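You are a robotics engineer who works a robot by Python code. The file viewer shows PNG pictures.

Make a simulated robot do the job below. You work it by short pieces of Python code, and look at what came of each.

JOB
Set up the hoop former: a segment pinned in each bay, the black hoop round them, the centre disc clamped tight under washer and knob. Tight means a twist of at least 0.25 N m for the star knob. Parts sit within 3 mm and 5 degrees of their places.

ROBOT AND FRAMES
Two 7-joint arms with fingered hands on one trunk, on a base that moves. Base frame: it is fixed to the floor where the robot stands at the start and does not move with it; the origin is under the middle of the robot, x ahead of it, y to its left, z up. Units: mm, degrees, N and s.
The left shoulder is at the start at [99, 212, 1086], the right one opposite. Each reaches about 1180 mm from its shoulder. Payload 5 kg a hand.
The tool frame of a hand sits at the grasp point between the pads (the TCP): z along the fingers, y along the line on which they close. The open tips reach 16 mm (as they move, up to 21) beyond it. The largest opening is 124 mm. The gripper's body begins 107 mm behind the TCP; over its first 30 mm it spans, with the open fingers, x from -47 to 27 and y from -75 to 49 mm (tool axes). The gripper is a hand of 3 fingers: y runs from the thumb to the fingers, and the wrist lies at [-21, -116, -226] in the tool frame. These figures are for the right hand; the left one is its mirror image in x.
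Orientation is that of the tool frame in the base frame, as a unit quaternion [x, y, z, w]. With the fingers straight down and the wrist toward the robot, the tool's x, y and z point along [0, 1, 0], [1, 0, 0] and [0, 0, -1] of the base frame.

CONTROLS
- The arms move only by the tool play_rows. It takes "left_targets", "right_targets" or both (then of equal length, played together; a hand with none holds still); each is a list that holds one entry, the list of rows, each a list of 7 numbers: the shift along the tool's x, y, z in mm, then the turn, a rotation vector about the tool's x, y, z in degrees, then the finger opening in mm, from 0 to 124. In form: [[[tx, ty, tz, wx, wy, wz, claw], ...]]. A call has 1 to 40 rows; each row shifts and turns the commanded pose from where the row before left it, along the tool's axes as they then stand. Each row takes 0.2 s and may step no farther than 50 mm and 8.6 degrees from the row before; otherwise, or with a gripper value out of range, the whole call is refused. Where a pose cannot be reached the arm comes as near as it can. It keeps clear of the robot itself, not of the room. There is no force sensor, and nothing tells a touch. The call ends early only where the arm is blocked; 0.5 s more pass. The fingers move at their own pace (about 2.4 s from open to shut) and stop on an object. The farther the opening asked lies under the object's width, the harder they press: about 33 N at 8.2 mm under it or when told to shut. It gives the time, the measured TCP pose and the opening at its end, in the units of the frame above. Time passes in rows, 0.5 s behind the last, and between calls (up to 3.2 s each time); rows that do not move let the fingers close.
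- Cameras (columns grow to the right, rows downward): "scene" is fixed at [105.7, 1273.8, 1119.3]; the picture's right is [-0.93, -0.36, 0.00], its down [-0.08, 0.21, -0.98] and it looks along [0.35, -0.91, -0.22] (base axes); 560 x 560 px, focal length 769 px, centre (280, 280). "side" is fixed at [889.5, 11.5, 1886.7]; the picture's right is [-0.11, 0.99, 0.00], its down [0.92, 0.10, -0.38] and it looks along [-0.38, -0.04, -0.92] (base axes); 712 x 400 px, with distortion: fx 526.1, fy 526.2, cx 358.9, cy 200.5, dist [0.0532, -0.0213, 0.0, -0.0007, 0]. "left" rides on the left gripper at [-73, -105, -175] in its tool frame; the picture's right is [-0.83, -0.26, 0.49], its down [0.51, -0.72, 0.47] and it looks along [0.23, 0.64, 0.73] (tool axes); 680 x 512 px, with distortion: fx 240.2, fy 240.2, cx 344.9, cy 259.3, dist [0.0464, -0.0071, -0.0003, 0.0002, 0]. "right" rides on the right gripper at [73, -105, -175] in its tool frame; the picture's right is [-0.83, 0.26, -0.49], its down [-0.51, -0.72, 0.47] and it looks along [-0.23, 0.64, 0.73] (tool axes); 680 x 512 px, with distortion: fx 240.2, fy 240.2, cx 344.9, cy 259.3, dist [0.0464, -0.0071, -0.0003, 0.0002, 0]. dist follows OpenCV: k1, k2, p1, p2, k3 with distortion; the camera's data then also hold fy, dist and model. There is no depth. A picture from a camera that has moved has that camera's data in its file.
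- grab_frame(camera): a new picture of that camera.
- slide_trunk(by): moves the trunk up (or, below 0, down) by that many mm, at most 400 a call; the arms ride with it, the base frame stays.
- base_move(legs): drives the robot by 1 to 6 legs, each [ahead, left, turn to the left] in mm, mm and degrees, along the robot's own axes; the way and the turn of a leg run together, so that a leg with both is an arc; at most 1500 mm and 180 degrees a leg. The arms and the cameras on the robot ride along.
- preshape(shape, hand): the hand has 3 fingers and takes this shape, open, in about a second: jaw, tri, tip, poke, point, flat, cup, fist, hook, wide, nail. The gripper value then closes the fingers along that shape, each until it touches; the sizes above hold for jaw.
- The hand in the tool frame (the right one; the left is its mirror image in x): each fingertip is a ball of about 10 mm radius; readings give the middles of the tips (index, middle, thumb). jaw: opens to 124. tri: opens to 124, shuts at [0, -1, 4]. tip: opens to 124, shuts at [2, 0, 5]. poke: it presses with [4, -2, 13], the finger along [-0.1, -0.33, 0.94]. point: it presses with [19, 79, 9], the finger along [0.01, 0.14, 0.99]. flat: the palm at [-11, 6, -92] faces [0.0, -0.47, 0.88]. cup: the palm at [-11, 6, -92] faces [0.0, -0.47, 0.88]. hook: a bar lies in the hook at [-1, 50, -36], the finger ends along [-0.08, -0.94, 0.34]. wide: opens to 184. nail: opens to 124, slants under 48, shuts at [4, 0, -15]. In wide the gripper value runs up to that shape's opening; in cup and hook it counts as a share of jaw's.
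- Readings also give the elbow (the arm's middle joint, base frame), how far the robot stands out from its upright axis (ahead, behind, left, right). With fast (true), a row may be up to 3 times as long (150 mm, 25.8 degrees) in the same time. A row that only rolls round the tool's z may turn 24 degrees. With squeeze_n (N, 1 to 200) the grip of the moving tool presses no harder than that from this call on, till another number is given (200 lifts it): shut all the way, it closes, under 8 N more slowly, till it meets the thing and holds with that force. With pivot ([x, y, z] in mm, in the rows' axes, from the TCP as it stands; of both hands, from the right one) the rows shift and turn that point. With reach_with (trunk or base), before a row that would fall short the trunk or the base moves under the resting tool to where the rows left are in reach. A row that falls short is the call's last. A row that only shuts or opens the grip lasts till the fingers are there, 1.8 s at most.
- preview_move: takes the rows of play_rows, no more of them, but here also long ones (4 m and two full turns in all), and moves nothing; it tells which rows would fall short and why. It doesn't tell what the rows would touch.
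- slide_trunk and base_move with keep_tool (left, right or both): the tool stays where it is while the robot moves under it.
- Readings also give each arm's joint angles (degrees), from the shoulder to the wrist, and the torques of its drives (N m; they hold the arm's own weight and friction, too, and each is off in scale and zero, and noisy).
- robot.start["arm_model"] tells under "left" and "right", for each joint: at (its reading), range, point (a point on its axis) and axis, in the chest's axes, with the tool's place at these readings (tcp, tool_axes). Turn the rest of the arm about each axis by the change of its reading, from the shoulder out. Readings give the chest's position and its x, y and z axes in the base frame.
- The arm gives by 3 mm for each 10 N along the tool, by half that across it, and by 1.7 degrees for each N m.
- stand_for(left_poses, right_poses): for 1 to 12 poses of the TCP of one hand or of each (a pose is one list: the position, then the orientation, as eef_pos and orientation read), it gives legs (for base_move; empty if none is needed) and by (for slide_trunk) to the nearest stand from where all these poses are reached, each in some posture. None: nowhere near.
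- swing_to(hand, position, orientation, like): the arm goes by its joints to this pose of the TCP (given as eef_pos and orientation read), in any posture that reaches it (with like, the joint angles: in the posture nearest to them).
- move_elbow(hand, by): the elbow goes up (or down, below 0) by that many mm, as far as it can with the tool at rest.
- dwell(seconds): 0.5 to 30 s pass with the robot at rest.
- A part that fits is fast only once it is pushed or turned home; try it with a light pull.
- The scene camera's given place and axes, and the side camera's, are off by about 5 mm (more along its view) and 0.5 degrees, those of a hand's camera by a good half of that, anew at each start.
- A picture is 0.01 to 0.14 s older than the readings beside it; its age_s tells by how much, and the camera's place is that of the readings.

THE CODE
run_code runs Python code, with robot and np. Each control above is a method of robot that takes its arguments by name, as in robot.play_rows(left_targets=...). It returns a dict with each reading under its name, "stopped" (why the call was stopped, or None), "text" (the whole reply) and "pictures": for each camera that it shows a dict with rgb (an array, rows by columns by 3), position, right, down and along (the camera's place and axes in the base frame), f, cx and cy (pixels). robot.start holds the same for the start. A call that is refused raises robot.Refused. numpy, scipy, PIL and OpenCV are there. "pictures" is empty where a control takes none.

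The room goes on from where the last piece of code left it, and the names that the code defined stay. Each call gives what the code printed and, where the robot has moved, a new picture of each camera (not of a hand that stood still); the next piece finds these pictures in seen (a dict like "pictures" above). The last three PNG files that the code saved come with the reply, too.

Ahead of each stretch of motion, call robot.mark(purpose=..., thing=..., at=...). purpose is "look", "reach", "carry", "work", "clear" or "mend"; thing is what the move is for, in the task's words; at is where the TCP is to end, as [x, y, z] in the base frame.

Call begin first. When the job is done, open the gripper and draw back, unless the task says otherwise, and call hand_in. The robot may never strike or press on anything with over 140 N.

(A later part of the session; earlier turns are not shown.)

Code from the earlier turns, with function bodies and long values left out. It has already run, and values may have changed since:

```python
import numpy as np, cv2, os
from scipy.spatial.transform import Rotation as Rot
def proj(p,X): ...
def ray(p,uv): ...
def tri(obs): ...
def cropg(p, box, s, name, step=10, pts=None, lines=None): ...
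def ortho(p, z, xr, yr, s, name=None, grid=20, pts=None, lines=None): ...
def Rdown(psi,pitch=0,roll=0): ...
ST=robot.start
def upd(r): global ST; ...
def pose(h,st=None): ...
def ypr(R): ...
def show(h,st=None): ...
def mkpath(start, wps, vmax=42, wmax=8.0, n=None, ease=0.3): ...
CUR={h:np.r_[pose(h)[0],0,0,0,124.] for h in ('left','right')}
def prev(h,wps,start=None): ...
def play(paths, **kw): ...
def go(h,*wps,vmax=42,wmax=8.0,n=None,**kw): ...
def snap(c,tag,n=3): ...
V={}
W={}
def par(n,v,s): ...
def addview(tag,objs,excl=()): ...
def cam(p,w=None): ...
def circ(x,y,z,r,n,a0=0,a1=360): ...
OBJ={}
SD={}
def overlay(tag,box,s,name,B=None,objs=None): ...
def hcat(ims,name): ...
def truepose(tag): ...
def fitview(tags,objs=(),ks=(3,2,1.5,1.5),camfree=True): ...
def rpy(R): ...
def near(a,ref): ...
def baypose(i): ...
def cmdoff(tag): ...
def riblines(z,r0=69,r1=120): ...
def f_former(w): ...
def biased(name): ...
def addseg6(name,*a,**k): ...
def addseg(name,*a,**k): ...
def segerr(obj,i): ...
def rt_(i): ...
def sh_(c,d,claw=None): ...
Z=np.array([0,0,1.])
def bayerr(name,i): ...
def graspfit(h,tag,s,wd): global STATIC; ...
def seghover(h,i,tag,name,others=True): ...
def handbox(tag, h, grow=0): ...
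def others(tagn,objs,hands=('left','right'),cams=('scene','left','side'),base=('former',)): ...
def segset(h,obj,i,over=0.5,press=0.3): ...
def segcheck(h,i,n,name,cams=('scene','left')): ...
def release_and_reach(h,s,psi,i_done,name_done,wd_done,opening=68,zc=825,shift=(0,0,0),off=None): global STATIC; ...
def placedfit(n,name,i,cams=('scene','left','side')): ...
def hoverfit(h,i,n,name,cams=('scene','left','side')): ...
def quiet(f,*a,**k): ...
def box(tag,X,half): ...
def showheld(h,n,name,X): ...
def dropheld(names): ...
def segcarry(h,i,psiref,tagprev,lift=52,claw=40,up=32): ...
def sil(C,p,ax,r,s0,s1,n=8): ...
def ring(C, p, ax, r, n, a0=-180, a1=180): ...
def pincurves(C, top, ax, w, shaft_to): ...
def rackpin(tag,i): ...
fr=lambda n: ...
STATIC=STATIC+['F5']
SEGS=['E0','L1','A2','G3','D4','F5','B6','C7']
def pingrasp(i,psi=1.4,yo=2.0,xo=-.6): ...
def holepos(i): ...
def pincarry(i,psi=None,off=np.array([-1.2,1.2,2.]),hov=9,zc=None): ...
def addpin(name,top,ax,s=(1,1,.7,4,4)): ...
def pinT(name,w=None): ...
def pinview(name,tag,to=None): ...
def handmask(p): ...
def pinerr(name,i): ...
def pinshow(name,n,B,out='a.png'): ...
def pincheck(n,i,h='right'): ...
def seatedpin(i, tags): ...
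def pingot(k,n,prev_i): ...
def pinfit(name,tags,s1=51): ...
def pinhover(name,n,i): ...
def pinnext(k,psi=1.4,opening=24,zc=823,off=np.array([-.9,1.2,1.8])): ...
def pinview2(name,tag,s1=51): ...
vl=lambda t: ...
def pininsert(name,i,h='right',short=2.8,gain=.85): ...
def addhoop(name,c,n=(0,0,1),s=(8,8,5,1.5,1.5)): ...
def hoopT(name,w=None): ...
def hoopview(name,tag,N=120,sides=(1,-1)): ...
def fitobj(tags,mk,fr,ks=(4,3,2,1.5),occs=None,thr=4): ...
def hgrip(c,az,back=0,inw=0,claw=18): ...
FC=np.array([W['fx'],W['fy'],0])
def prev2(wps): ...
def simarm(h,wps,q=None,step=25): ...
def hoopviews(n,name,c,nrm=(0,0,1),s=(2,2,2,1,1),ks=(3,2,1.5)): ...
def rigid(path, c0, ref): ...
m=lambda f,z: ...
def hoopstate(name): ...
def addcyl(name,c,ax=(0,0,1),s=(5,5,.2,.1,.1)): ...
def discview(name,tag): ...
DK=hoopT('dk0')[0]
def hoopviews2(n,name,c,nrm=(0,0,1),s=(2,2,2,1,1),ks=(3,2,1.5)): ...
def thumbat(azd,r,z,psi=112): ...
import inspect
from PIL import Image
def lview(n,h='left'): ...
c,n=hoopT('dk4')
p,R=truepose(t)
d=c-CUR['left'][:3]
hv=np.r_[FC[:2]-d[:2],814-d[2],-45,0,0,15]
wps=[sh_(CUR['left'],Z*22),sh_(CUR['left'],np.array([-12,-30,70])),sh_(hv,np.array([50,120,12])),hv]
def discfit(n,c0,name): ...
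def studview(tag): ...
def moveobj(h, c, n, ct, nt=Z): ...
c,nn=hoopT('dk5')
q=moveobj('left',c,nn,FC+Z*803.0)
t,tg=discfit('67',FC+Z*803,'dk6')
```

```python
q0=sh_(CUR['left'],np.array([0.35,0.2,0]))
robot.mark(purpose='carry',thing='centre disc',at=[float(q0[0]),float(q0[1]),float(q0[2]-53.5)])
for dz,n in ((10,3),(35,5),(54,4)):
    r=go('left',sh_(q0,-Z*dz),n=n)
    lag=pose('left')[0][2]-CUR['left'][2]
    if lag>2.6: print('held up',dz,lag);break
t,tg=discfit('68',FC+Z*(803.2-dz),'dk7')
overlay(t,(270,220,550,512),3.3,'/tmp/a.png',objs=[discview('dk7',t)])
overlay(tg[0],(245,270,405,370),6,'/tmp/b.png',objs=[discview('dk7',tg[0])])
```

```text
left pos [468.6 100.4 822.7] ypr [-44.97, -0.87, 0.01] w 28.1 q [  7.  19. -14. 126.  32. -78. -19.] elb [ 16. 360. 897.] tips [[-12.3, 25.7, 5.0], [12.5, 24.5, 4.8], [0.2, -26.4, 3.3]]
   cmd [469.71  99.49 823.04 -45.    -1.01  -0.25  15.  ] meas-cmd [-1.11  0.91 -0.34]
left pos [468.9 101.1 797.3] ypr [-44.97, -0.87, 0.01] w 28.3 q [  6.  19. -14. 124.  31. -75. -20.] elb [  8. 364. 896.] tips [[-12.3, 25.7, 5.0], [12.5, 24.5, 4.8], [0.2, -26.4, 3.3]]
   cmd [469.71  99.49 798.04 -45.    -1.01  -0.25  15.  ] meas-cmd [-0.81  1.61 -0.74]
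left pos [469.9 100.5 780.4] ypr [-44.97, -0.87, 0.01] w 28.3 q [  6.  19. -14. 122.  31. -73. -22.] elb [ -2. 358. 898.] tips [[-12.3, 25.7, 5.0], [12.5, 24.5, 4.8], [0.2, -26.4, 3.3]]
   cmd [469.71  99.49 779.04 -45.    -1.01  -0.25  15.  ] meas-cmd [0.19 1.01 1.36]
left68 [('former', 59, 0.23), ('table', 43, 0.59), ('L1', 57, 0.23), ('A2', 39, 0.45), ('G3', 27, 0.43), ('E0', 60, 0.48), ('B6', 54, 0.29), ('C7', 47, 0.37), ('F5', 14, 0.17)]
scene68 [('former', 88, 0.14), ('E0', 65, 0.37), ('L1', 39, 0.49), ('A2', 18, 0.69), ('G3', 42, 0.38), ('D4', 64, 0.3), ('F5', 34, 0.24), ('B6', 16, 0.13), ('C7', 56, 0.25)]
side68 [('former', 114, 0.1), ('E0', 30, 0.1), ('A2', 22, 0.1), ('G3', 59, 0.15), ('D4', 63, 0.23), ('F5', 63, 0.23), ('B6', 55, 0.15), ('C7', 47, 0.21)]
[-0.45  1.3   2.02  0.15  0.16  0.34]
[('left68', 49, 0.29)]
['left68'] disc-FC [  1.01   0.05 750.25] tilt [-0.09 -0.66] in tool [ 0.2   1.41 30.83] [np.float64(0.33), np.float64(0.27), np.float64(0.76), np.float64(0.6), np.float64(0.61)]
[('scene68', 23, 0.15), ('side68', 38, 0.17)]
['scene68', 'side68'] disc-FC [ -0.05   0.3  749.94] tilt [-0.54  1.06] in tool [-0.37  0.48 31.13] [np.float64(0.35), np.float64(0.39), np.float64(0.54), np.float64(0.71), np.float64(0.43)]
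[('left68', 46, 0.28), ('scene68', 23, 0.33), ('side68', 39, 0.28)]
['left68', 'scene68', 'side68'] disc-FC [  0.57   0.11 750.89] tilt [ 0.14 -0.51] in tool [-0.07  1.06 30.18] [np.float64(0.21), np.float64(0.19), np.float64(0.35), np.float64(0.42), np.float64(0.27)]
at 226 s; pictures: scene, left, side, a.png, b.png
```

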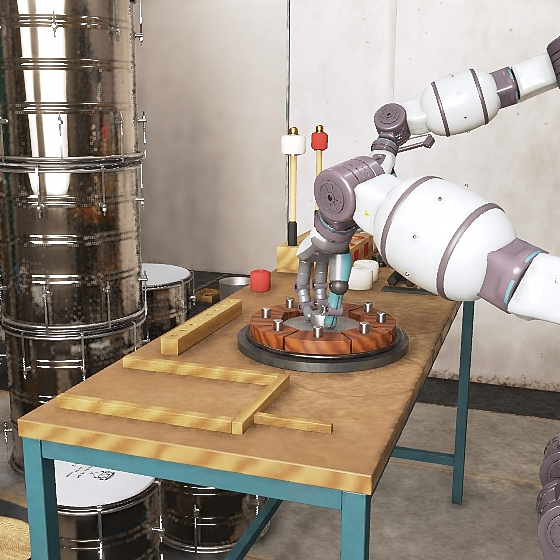

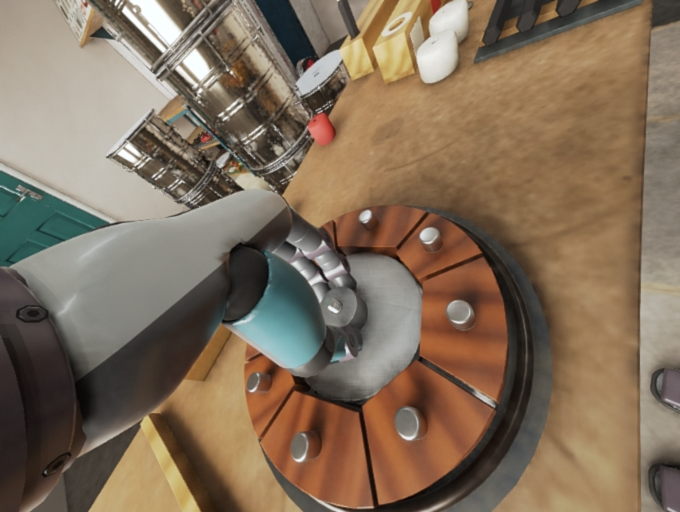

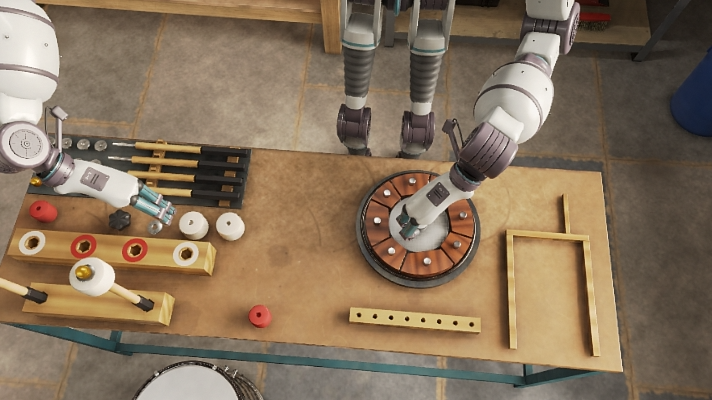

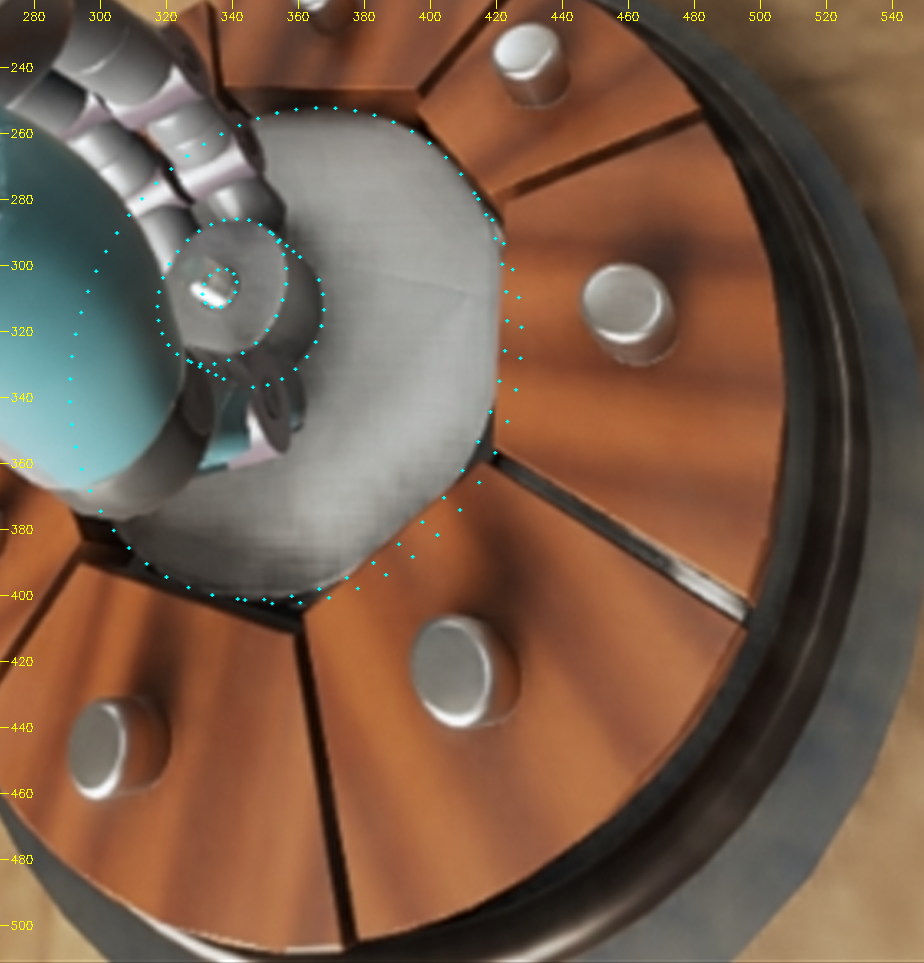

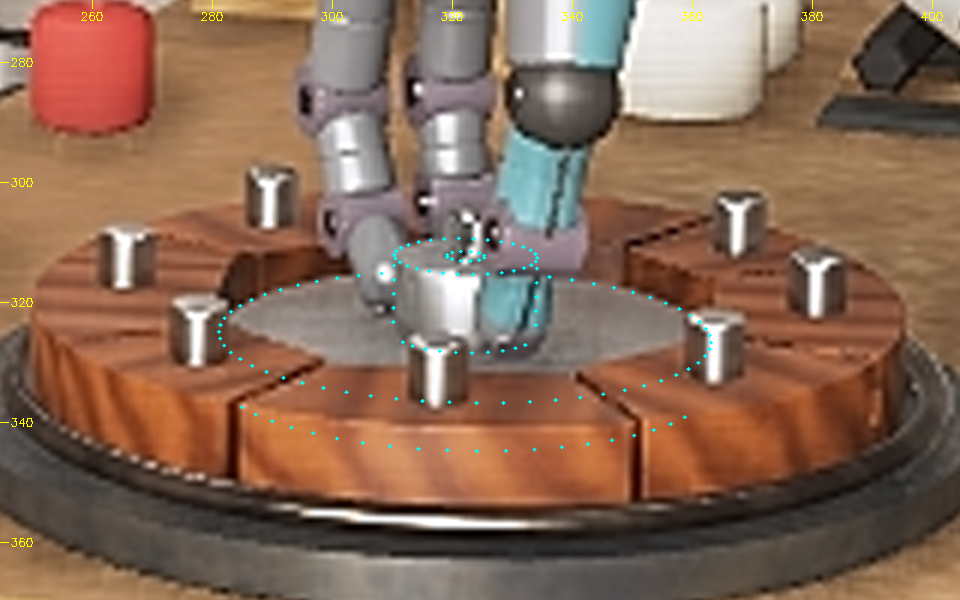

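```python
snap('right','r69',6);addview('r69',['former','table']);print(cmdoff('r69'))
fitview(['r69']);print(cmdoff('r69'))
cropg(V['r69'],(255,320,355,465),7,'/tmp/a.png',10)
snap('side','d69',8);addview('d69',['former','table'])
cropg(V['d69'],(100,195,180,245),12,'/tmp/b.png',10)
q=cam('r69')
ortho(q,731,(440,620),(-630,-380),4,'/tmp/c.png',20)
```

```text
[-2.71  1.34  1.56  0.07 -0.1   0.14]
r69 [('former', 162, 0.4), ('table', 109, 0.13)]
[-3.03  0.48  1.65  0.   -0.07  0.13]
at 229 s; pictures: a.png, b.png, c.png
```

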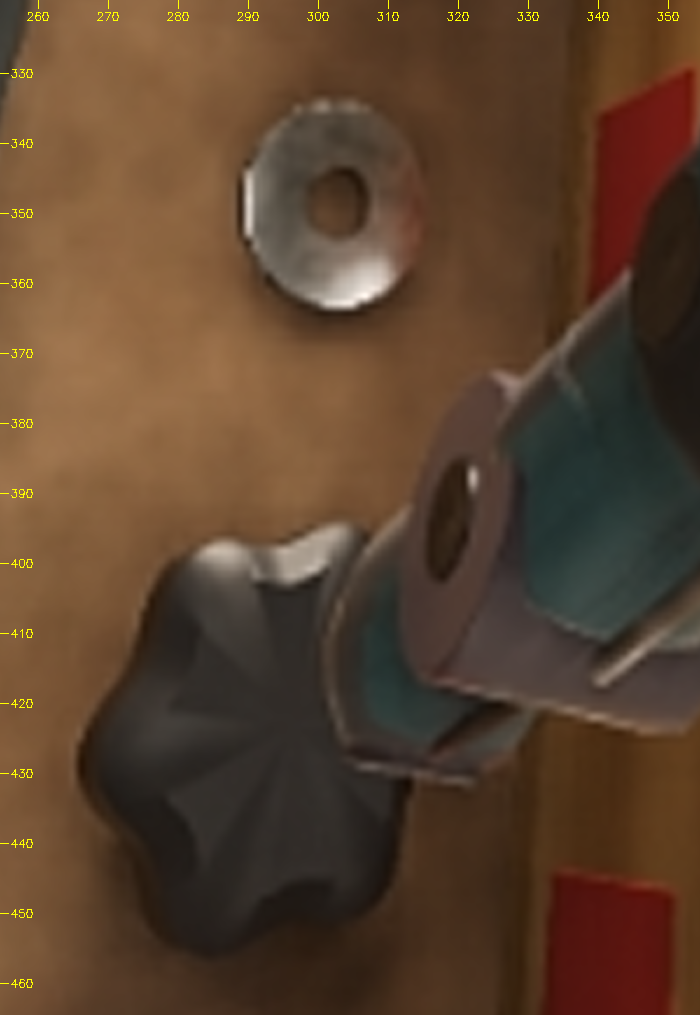

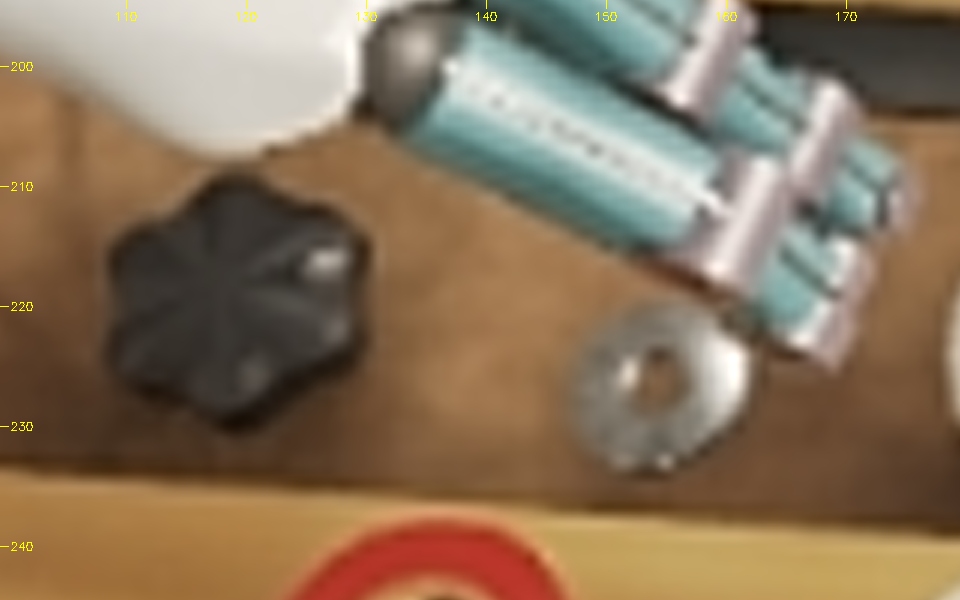

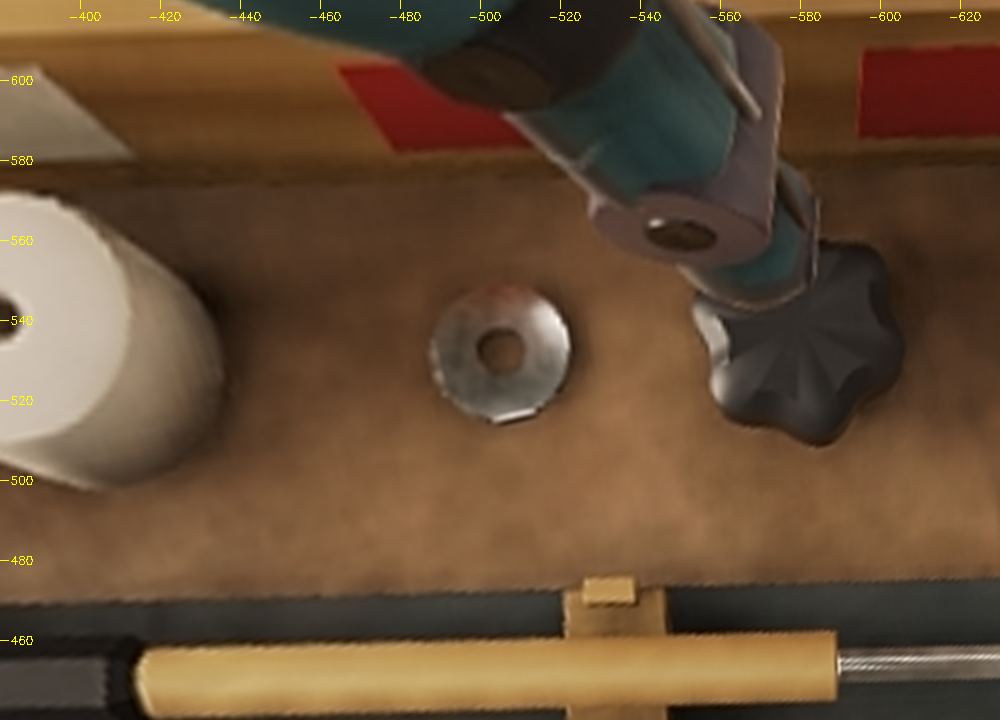

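```python
robot.mark(purpose='reach',thing='washer',at=[533.,-505.,735.])
r=upd(robot.preshape(shape='nail',hand='right'));CUR['right'][6]=124;show('right')
L0=CUR['left'].copy()
Lp=np.array([572,385,890,-40,0,0,56.])
pl=np.r_[[sh_(L0,0,35),sh_(L0,0,46),sh_(L0,0,56),sh_(L0,0,56)],mkpath(sh_(L0,0,56),[sh_(L0,Z*25,56),sh_(L0,np.array([5,15,70]),56),Lp],vmax=40)]
pr=mkpath(CUR['right'],[[533,-505,815,68,0,0,45]],n=9)
print(len(pl))
robot.mark(purpose='clear',thing='centre disc',at=[float(x) for x in Lp[:3]])
r=play({'left':pl,'right':pr})
```

```text
right pos [ 527.  -502.3  851. ] ypr [77.94, -0.11, 0.01] w 112.6 q [ 37.  75. -44.  91. 115. -61. -83.] elb [ 109. -670. 1231.] tips [[1.6, 67.4, 4.4], [-13.1, -4.4, -50.8], [-0.3, -72.5, 2.5]]
16
left pos [571.5 386.3 891.6] ypr [-40.2, 0.05, -0.1] w 56.6 q [ 16.  35.   9. 110.  58. -83. -32.] elb [ 81. 488. 964.] tips [[-11.7, 37.6, 4.0], [12.4, 37.7, 5.1], [0.6, -39.9, 3.4]]
   cmd [572. 385. 890. -40.  -0.   0.  56.] meas-cmd [-0.5  1.3  1.6]
right pos [ 529.5 -503.2  817.5] ypr [67.74, 0.04, 0.22] w 44.6 q [ 34.  75. -44.  90. 114. -52. -77.] elb [ 106. -668. 1223.] tips [[2.7, 32.2, -14.6], [-13.1, -3.8, -57.0], [2.8, -32.8, -16.3]]
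   cmd [ 533. -505.  815.   68.   -0.    0.   45.] meas-cmd [-3.5  1.8  2.5]
at 234 s; pictures: scene, right, left, side
```

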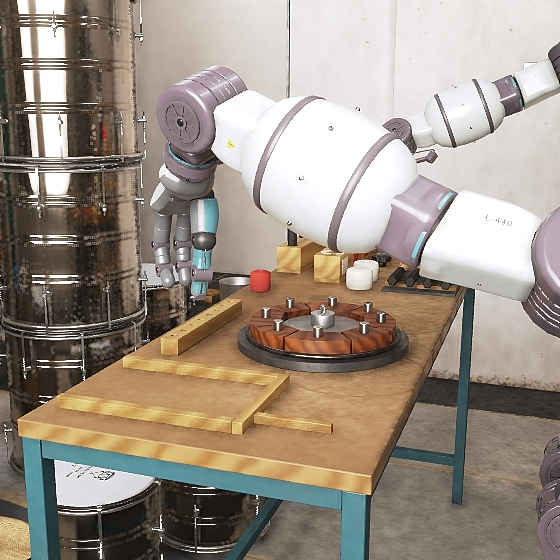

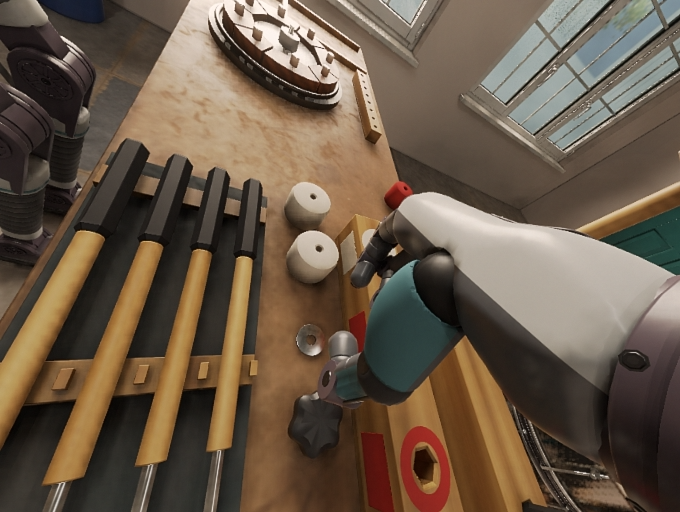

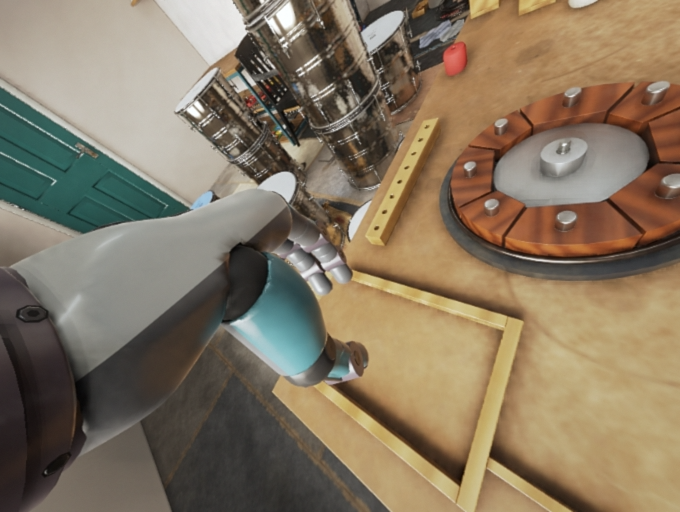

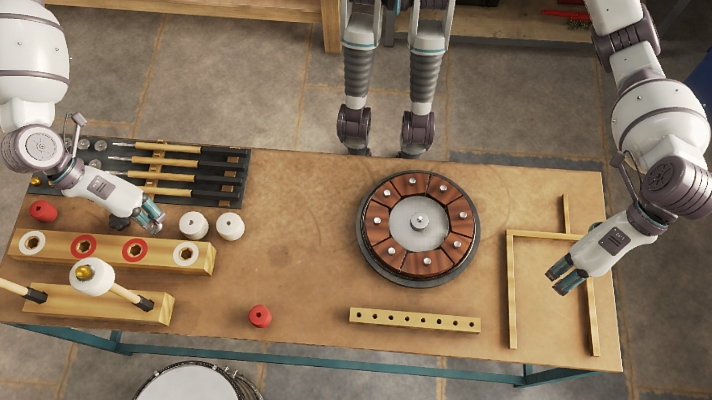

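```python
snap('right','r70',6);addview('r70',['former','table'])
quiet(fitview,['r70']);print(cmdoff('r70'))
mT=cam('rightT');tips=np.array(ST['right_fingertips'])
cropg(V['r70'],(280,215,440,465),4.4,'/tmp/a.png',10,pts=proj(mT,tips))
snap('side','d70',8);addview('d70',['former','table'])
p,R=truepose('r70')
cropg(V['d70'],(70,165,200,245),8,'/tmp/b.png',10,pts=proj(cam('d70'),p+tips@R.T))
snap('scene','s70',4)
# washer fit
def washview(name,tag):
    nm=f'{name}@{tag}';C=cam(tag)['position']
    def f(w):
        c,n=hoopT(name,w)
        return [ring(C,c+n*w['wh'],n,w['wR'],24,-100,100),ring(C,c,n,w['wR'],12,115,245),ring(C,c+n*w['wh'],n,w['wr'],8,110,250),ring(C,c,n,w['wr'],8,-70,70)]
    OBJ[nm]=dict(f=f,occ=lambda w:[],names=[f'{name}.{i}' for i in range(5)]+['wR','wh','wr']);return nm
par('wR',17,1);par('wh',2.5,1.5);par('wr',5.5,1)
addcyl('ws0',[531.5,-505,W['zt']],s=(3,3,.6,.05,.05))
B=fitobj(['r69','r70','d69','d64'],lambda t:washview('ws0',t),lambda k:k.startswith('ws0.') or k in('wR','wh','wr'),ks=(2.5,2,1.2))
print(hoopT('ws0')[0],W['wR'],W['wh'],W['wr'])
Image.fromarray(hcat([overlay('r70',(288,318,332,362),10,None,objs=[washview('ws0','r70')]),overlay('r69',(280,327,324,371),10,None,objs=[washview('ws0','r69')])])).save('/tmp/c.png')
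```

```text
[-3.9   0.76  2.17 -0.17 -0.01  0.18]
[('r69', 50, 0.28), ('r70', 48, 0.24), ('d69', 50, 0.35), ('d64', 52, 0.37)]
[ 531.24 -505.36  731.2 ] 16.670382478503573 1.7427359545744296 6.375664946157766
Traceback (most recent call last):
  File "code98", line 21, in <module>
    Image.fromarray(hcat([overlay('r70',(288,318,332,362),10,None,objs=[washview('ws0','r70')]),overlay('r69',(280,327,324,371),10,None,objs=[washview('ws0','r69')])])).save('/tmp/c.png')
                    ~~~~^^^^^^^^^^^^^^^^^^^^^^^^^^^^^^^^^^^^^^^^^^^^^^^^^^^^^^^^^^^^^^^^^^^^^^^^^^^^^^^^^^^^^^^^^^^^^^^^^^^^^^^^^^^^^^^^^^^^^^^^^^^^^^^^^^^^^^^^^^^^^^^
TypeError: hcat() missing 1 required positional argument: 'name'
at 234 s; pictures: a.png, b.png
```

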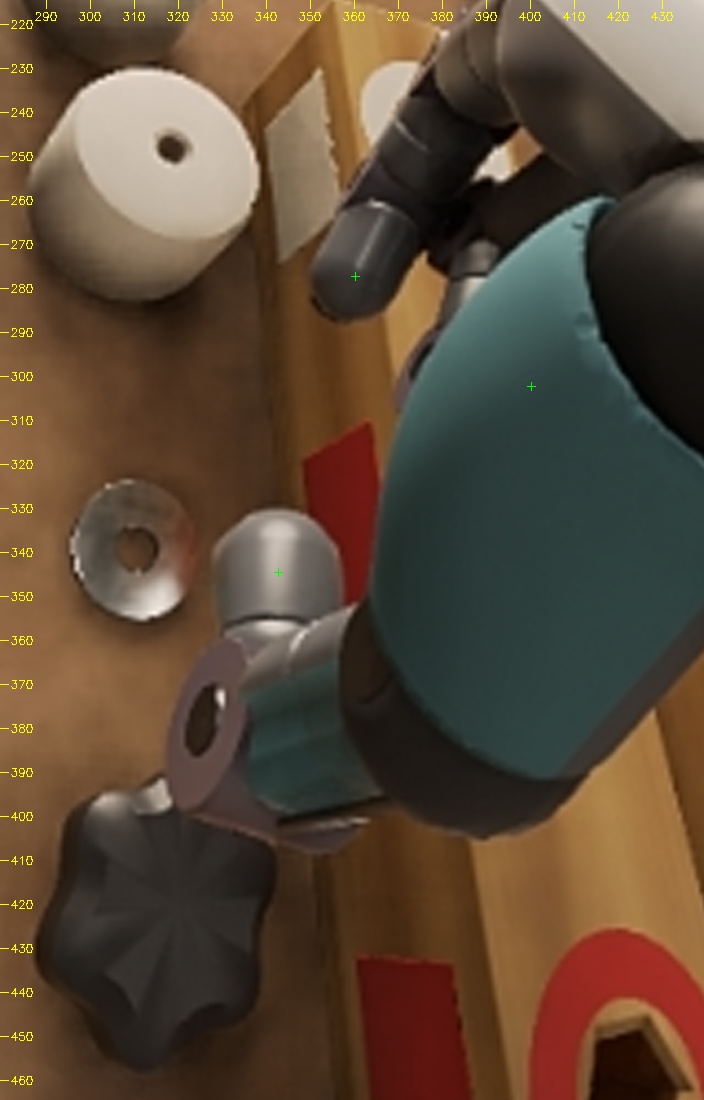

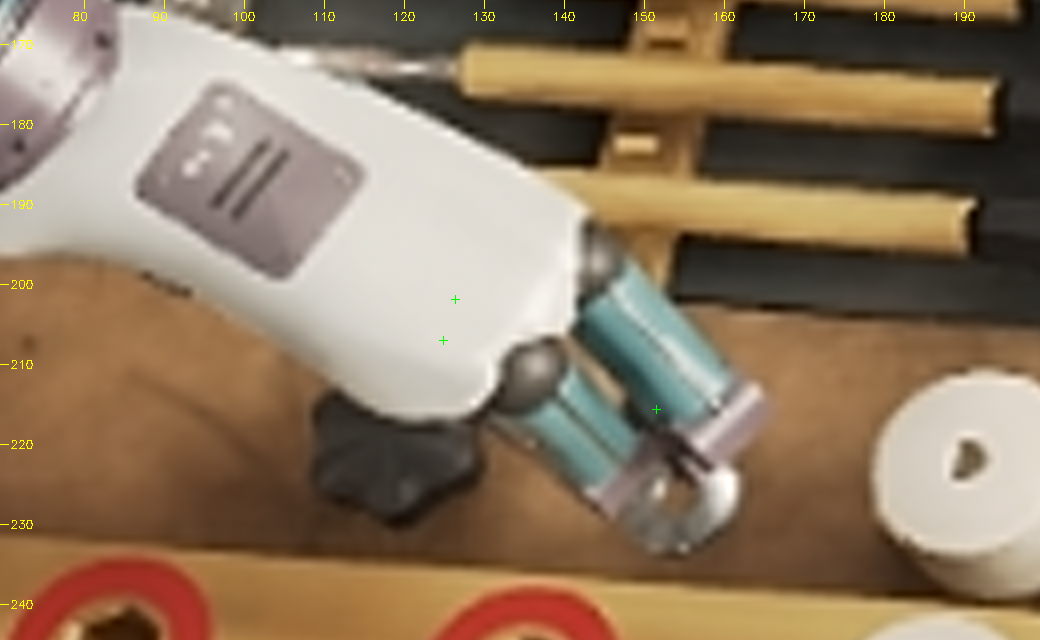

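```python
def onx(q,uv,x,p=np.zeros(3),R=np.eye(3)):
    C,D=ray(q,np.array(uv,float));C=R.T@(C-p);D=D@R;t=(x-C[0])/D[:,0];return C+D*t[:,None]
for x in (13,16,19): print(x,onx(mT,[(325.5,378),(319,398),(317.5,385),(334,360)],x))
print('thumb far corner',onx(mT,[(362,402),(350,408)],-9))
print('index',onx(mT,[(360,277),(373,250),(385,228),(350.5,283)],4))
print('side idx',onx(cam('d70'),[(160,217),(163,219)],5,p,R),'mid',onx(cam('d70'),[(148,224),(149,226)],-16,p,R))
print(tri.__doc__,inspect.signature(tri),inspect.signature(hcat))
# knob outline
for z in (748,751,754):
    a=ortho(cam('r69'),z,(495,565),(-615,-545),5,None,10);b=ortho(cam('r70'),z,(495,565),(-615,-545),5,None,10);c=ortho(cam('d69'),z,(495,565),(-615,-545),5,None,10)
    im=np.hstack([a,b,c]);im=np.clip(im.astype(float)*1.8,0,255).astype(np.uint8)
    ims=im if z==748 else np.vstack([ims,im])
Image.fromarray(ims).save('/tmp/a.png')
ortho(cam('r70'),731,(440,620),(-630,-380),4,'/tmp/c.png',20);
```

```text
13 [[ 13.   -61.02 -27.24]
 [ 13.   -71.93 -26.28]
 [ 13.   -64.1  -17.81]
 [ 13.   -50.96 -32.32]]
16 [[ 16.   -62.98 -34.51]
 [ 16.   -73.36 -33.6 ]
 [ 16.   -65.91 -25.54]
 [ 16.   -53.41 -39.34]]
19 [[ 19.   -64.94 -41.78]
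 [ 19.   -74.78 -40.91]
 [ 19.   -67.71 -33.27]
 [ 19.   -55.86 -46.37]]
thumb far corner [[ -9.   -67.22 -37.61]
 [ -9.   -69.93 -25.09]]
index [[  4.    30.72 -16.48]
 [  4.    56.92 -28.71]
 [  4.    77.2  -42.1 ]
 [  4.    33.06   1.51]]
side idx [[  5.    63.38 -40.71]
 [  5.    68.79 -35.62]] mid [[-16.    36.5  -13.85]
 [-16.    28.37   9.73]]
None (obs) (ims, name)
at 234 s; pictures: a.png, c.png
```

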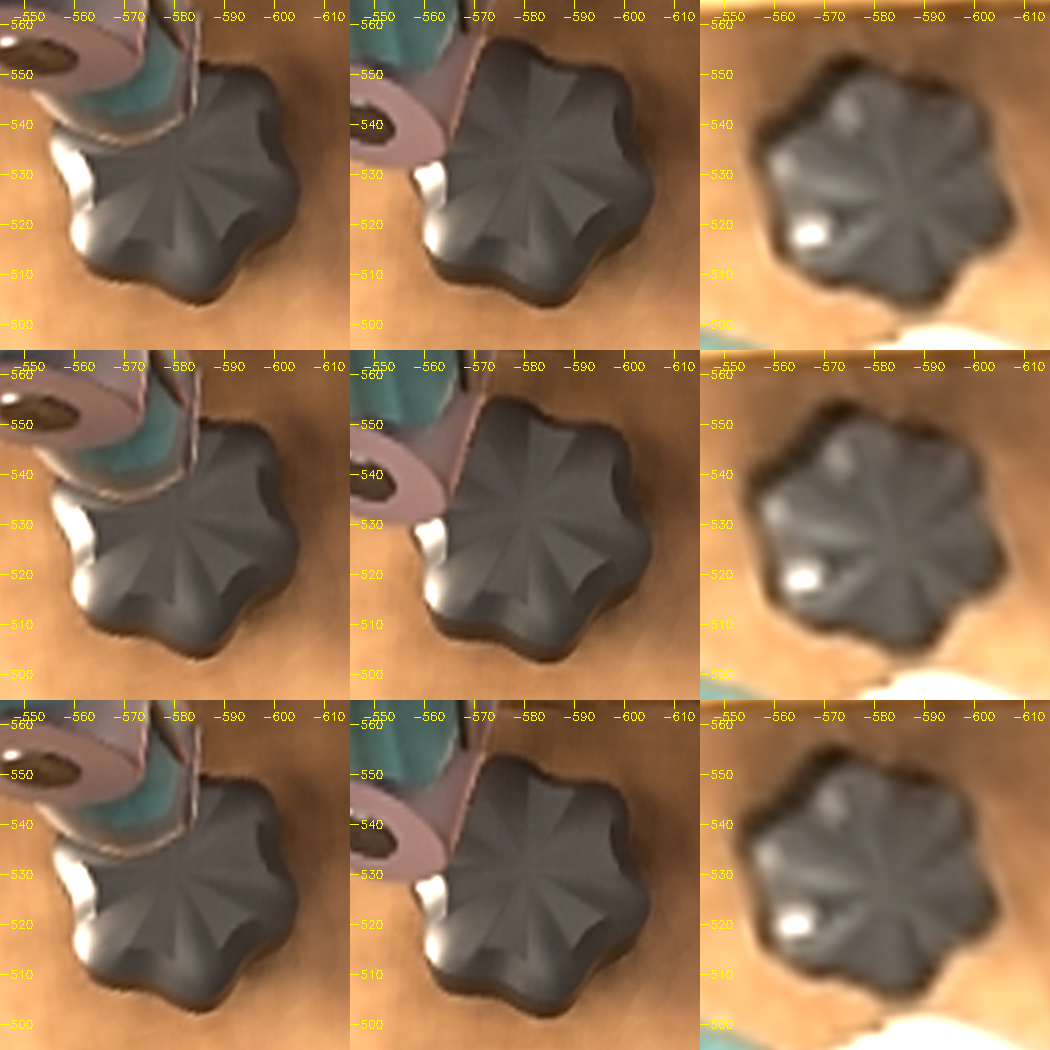

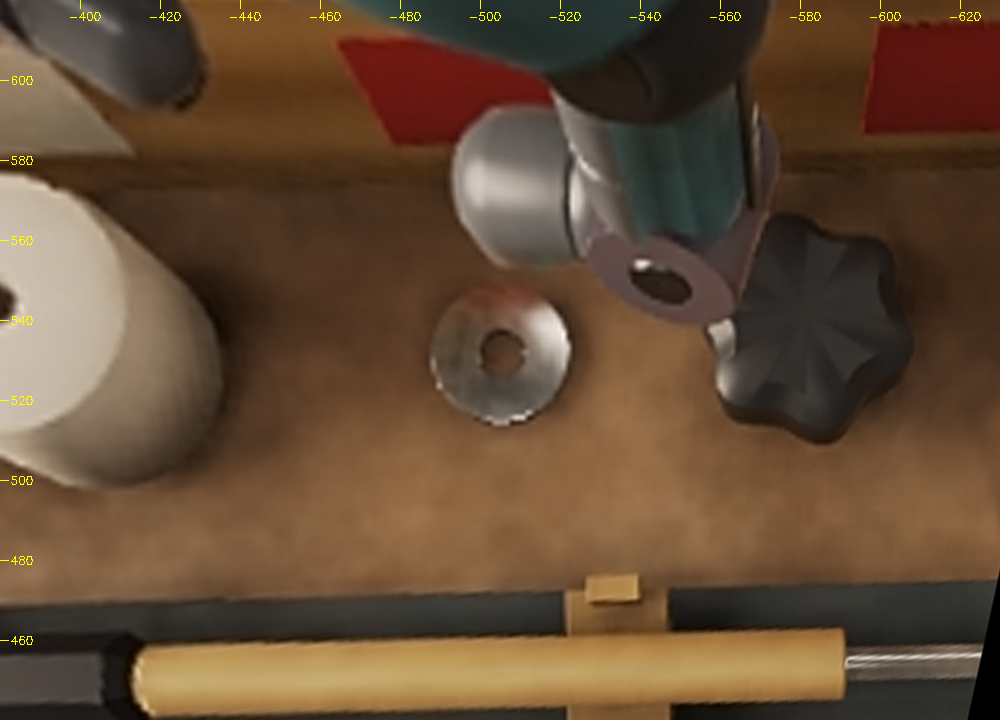

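```python
q=cam('d70')
print('MCP idx',onx(q,[(143,196)],8,p,R),onx(q,[(143,196)],12,p,R),'MCP mid',onx(q,[(136,211)],-16,p,R),onx(q,[(136,211)],-22,p,R))
for x in (0,4,8,12): print(x,'PIP idx',onx(q,[(160,217)],x,p,R))
for x in (-16,-20,-24,-28): print(x,'PIP mid',onx(q,[(148,224)],x,p,R))
print('tri PIP idx',tri([(q,(160,217)),(cam('r70'),(385,228))]))
WS=hoopT('ws0')[0].copy();WS[2]=W['zt']
def nailcaps(op):
    d=(45-op)/2
    I=[(2.7,32.2-d,-14.6),(3.5,54-d*.9,-27.5),(5,77-d*.6,-46),(10,52,-90)];M=[(-13,-4,-57),(-15,14,-40),(-19,45,-40),(-19,52,-90)];T=[(2.8,-32.8+d,-16.3),(2.8,-60+d*.9,-27),(0,-62+d*.5,-64),(0,-50,-100)]
    P=[]
    for ch,rs in ((I,(9,10.5,11.5,12)),(M,(9,10.5,11.5,12)),(T,(10.5,13,14,17))):
        for k in range(3):
            for u in np.linspace(0,1,7): P.append(np.r_[np.array(ch[k])*(1-u)+np.array(ch[k+1])*u,rs[k]*(1-u)+rs[k+1]*u])
    return np.array(P)
def clear(P):
    X,r=P[:,:3],P[:,3];zt=W['zt']
    def cyl(c,Rr,top): return np.hypot(np.maximum(np.linalg.norm(X[:,:2]-c,axis=1)-Rr,0),np.maximum(X[:,2]-top,0))-r
    def bx(lo,hi): return np.linalg.norm(np.maximum(np.maximum(np.array(lo)-X,X-np.array(hi)),0),axis=1)-r
    return dict(knob=cyl([529,-580],24.5,zt+23).min(),felt=cyl([527,-407],28.5,zt+35).min(),block=(np.hypot(np.maximum(577-(X[:,1]+505)*.027-X[:,0],0),np.maximum(X[:,2]-zt-56,0))-r).min(),strip=bx([300,-547,zt],[472,-521,zt+22]).min(),stick=bx([300,-700,zt],[460,-300,zt+32]).min())
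for op in (40,):
  C_=nailcaps(op);mid=np.array([2.8,0,-15.5])
  for roll in (0,10,-10,15,-15,20,-20,25,-25,30,-30):
    res=[]
    for psi in range(-180,180,2):
        R_=Rdown(psi,0,roll);X=WS+Z*9.8+(C_[:,:3]-mid)@R_.T;cl=clear(np.c_[X,C_[:,3]]);res.append((min(cl.values()),psi,cl,-R_[:,2]))
    res.sort(key=lambda a:-a[0]);b=res[0];print(op,roll,b[1],{k:round(v,1) for k,v in b[2].items()},'up',b[3])
```

```text
MCP idx [[   8.     73.13 -158.44]] [[  12.     58.35 -133.31]] MCP mid [[ -16.     51.27 -108.58]] [[ -22.     78.91 -156.19]]
0 PIP idx [[  0.    82.59 -76.91]]
4 PIP idx [[  4.    67.22 -47.95]]
8 PIP idx [[  8.    51.85 -18.98]]
12 PIP idx [[12.   36.48  9.99]]
-16 PIP mid [[-16.    36.5  -13.85]]
-20 PIP mid [[-20.    55.41 -48.71]]
-24 PIP mid [[-24.    74.32 -83.56]]
-28 PIP mid [[ -28.     93.23 -118.42]]
tri PIP idx (array([ 549.75, -439.05,  865.71]), [[0.8, -0.5], [1.5, 1.4]])
40 0 -122 {'knob': np.float64(2.4), 'felt': np.float64(17.0), 'block': np.float64(0.6), 'strip': np.float64(9.4), 'stick': np.float64(17.5)} up [-0. -0.  1.]
40 10 -120 {'knob': np.float64(3.4), 'felt': np.float64(10.4), 'block': np.float64(4.2), 'strip': np.float64(5.1), 'stick': np.float64(13.8)} up [-0.15  0.09  0.98]
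40 -10 124 {'knob': np.float64(3.9), 'felt': np.float64(12.0), 'block': np.float64(3.5), 'strip': np.float64(49.9), 'stick': np.float64(12.5)} up [-0.14 -0.1   0.98]
40 15 -120 {'knob': np.float64(4.6), 'felt': np.float64(7.7), 'block': np.float64(5.1), 'strip': np.float64(2.8), 'stick': np.float64(11.3)} up [-0.22  0.13  0.97]
40 -15 126 {'knob': np.float64(4.4), 'felt': np.float64(14.6), 'block': np.float64(2.5), 'strip': np.float64(48.5), 'stick': np.float64(8.4)} up [-0.21 -0.15  0.97]
40 20 -116 {'knob': np.float64(2.0), 'felt': np.float64(2.4), 'block': np.float64(9.5), 'strip': np.float64(2.5), 'stick': np.float64(9.8)} up [-0.31  0.15  0.94]
40 -20 126 {'knob': np.float64(2.8), 'felt': np.float64(16.7), 'block': np.float64(3.3), 'strip': np.float64(48.2), 'stick': np.float64(6.2)} up [-0.28 -0.2   0.94]
40 25 -118 {'knob': np.float64(5.0), 'felt': np.float64(0.9), 'block': np.float64(8.5), 'strip': np.float64(-0.1), 'stick': np.float64(5.6)} up [-0.37  0.2   0.91]
40 -25 128 {'knob': np.float64(3.2), 'felt': np.float64(19.9), 'block': np.float64(2.4), 'strip': np.float64(46.4), 'stick': np.float64(2.3)} up [-0.33 -0.26  0.91]
40 30 -116 {'knob': np.float64(4.3), 'felt': np.float64(-2.7), 'block': np.float64(11.2), 'strip': np.float64(-2.6), 'stick': np.float64(2.8)} up [-0.45  0.22  0.87]
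40 -30 54 {'knob': np.float64(10.5), 'felt': np.float64(1.5), 'block': np.float64(1.6), 'strip': np.float64(4.7), 'stick': np.float64(11.3)} up [-0.4   0.29  0.87]
at 234 s; pictures: none, as the robot has not moved
```

```python
C_=nailcaps(39)
for roll in (0,-4,-8):
    for psi in (114,118,120,122,124,128):
        R_=Rdown(psi,0,roll);X=WS+Z*9.8+(C_[:,:3]-mid)@R_.T;cl=clear(np.c_[X,C_[:,3]]);print(roll,psi,{k:round(float(v),1) for k,v in cl.items()})
for psi,roll in ((121,-6),(121,0)):
    print(prev('right',[[533,-505,800,95,0,roll/2,42],[535,-505,770,psi,0,roll,40],[535,-505,723,psi,0,roll,40]])['text'])
print(np.array([j['range'] for j in robot.start['arm_model']['right']['joints']]) if 'joints' in robot.start['arm_model']['right'] else robot.start['arm_model']['right'])
```

```text
0 114 {'knob': -3.6, 'felt': 2.7, 'block': 6.2, 'strip': 54.6, 'stick': 28.0}
0 118 {'knob': 0.3, 'felt': 7.4, 'block': 2.5, 'strip': 52.7, 'stick': 23.5}
0 120 {'knob': 2.3, 'felt': 8.5, 'block': 0.7, 'strip': 51.7, 'stick': 21.3}
0 122 {'knob': 4.2, 'felt': 8.7, 'block': -1.1, 'strip': 50.7, 'stick': 19.2}
0 124 {'knob': 6.2, 'felt': 8.9, 'block': -2.8, 'strip': 49.7, 'stick': 17.1}
0 128 {'knob': 10.2, 'felt': 9.9, 'block': -6.1, 'strip': 47.6, 'stick': 13.1}
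-4 114 {'knob': -4.4, 'felt': 4.5, 'block': 9.3, 'strip': 54.7, 'stick': 26.1}
-4 118 {'knob': -0.5, 'felt': 9.2, 'block': 5.5, 'strip': 52.7, 'stick': 21.6}
-4 120 {'knob': 1.5, 'felt': 9.4, 'block': 3.6, 'strip': 51.7, 'stick': 19.5}
-4 122 {'knob': 3.4, 'felt': 9.7, 'block': 1.8, 'strip': 50.7, 'stick': 17.4}
-4 124 {'knob': 5.4, 'felt': 10.0, 'block': -0.0, 'strip': 49.7, 'stick': 15.3}
-4 128 {'knob': 9.4, 'felt': 11.2, 'block': -3.4, 'strip': 47.6, 'stick': 11.5}
-8 114 {'knob': -5.1, 'felt': 6.2, 'block': 12.3, 'strip': 54.7, 'stick': 24.1}
-8 118 {'knob': -1.3, 'felt': 10.2, 'block': 8.4, 'strip': 52.8, 'stick': 19.7}
-8 120 {'knob': 0.7, 'felt': 10.5, 'block': 6.5, 'strip': 51.8, 'stick': 17.6}
-8 122 {'knob': 2.6, 'felt': 10.8, 'block': 4.6, 'strip': 50.8, 'stick': 15.6}
-8 124 {'knob': 4.6, 'felt': 11.3, 'block': 2.8, 'strip': 49.8, 'stick': 13.6}
-8 128 {'knob': 8.5, 'felt': 12.6, 'block': -0.8, 'strip': 47.5, 'stick': 9.8}
every row is in reach
right fingertips at the last pose, as now bent (base frame): [[513.0, -480.0, 737.0], [541.0, -505.0, 782.0], [546.0, -535.0, 739.0]]
every row is in reach
right fingertips at the last pose, as now bent (base frame): [[514.0, -479.0, 738.0], [546.0, -502.0, 781.0], [547.0, -535.0, 740.0]]
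{'at': [103.32, 27.37, -32.07, 106.6, 41.83, -115.17, 40.12], 'range': [[-66.0, 170.0], [-23.0, 147.0], [-147.0, 147.0], [2.0, 144.0], [-164.0, 164.0], [-115.0, 115.0], [-172.0, 172.0]], 'point': [[20.0, -128.0, 0.0], [20.0, -211.7, 0.0], [144.0, -277.7, 29.4], [434.9, -414.7, 129.5], [435.9, -343.3, 256.6], [374.0, -168.2, 492.5], [426.6, -168.2, 476.6]], 'axis': [[0.0, -1.0, 0.0], [0.2304, 0.0, -0.9731], [0.8642, -0.4597, 0.2046], [-0.5014, -0.7525, 0.4269], [-0.2064, 0.5832, 0.7856], [0.1867, -0.7647, 0.6167], [0.9571, 0.0, -0.2898]], 'slides': [False, False, False, False, False, False, False], 'tcp': [600.5, -146.8, 378.8], 'tool_axes': [[0.0, 1.0, 0.0], [0.8074, -0.0001, 0.59], [0.59, 0.0, -0.8074]]}
at 234 s; pictures: scene, side
```

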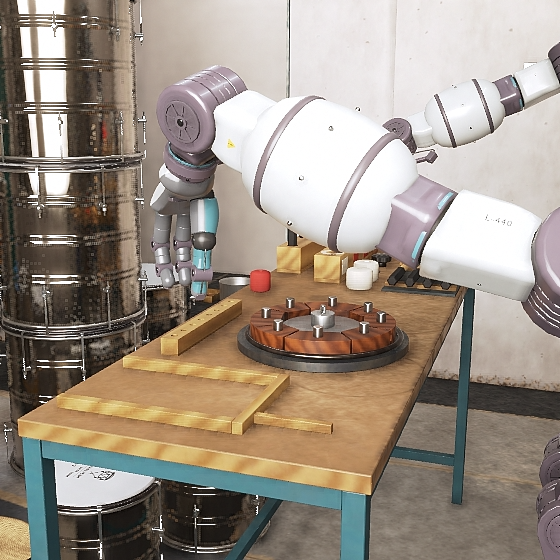

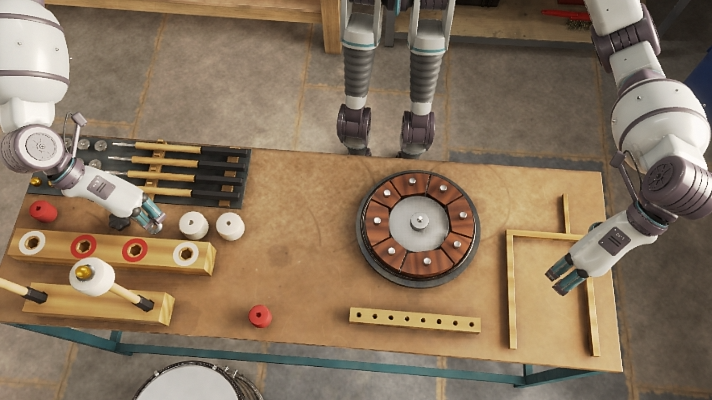

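```python
PS,RL=123,-7
def nailpose(tipmid,psi=PS,roll=RL,claw=41,off=np.array([-2.5,1,2.])):
    return np.r_[tipmid-Rdown(psi,0,roll)@np.array([2.8,0,-15.5])-off,psi,0,roll,claw]
q1=nailpose(WS+np.array([-2.5,1.5,9.8+30]));print(q1)
robot.mark(purpose='reach',thing='washer',at=[float(q1[0]),float(q1[1]),float(q1[2]-30)])
r=go('right',[531,-504,800,105,0,-4,41],sh_(q1,Z*22),q1,vmax=20)
snap('right','r71',6);addview('r71',['former','table']);quiet(fitview,['r71']);print(cmdoff('r71'))
tips=np.array(ST['right_fingertips'])
cropg(V['r71'],(260,235,440,485),4.2,'/tmp/a.png',10,pts=proj(mT,tips))
```

```text
[ 535.16 -502.32  753.28  123.      0.     -7.     41.  ]
right pos [ 532.3 -501.8  754.2] ypr [122.71, -0.28, -6.77] w 41.6 q [  43.   60.  -48.   74.  104.  -85. -127.] elb [ 180. -615. 1138.] tips [[3.5, 29.9, -15.4], [-13.1, -3.8, -57.0], [3.4, -32.1, -15.8]]
   cmd [ 535.16 -502.32  753.28  123.      0.     -7.     41.  ] meas-cmd [-2.86  0.52  0.92]
[-3.01  0.15  1.15 -0.23 -0.2   0.23]
at 237 s; pictures: scene, right, side, a.png
```

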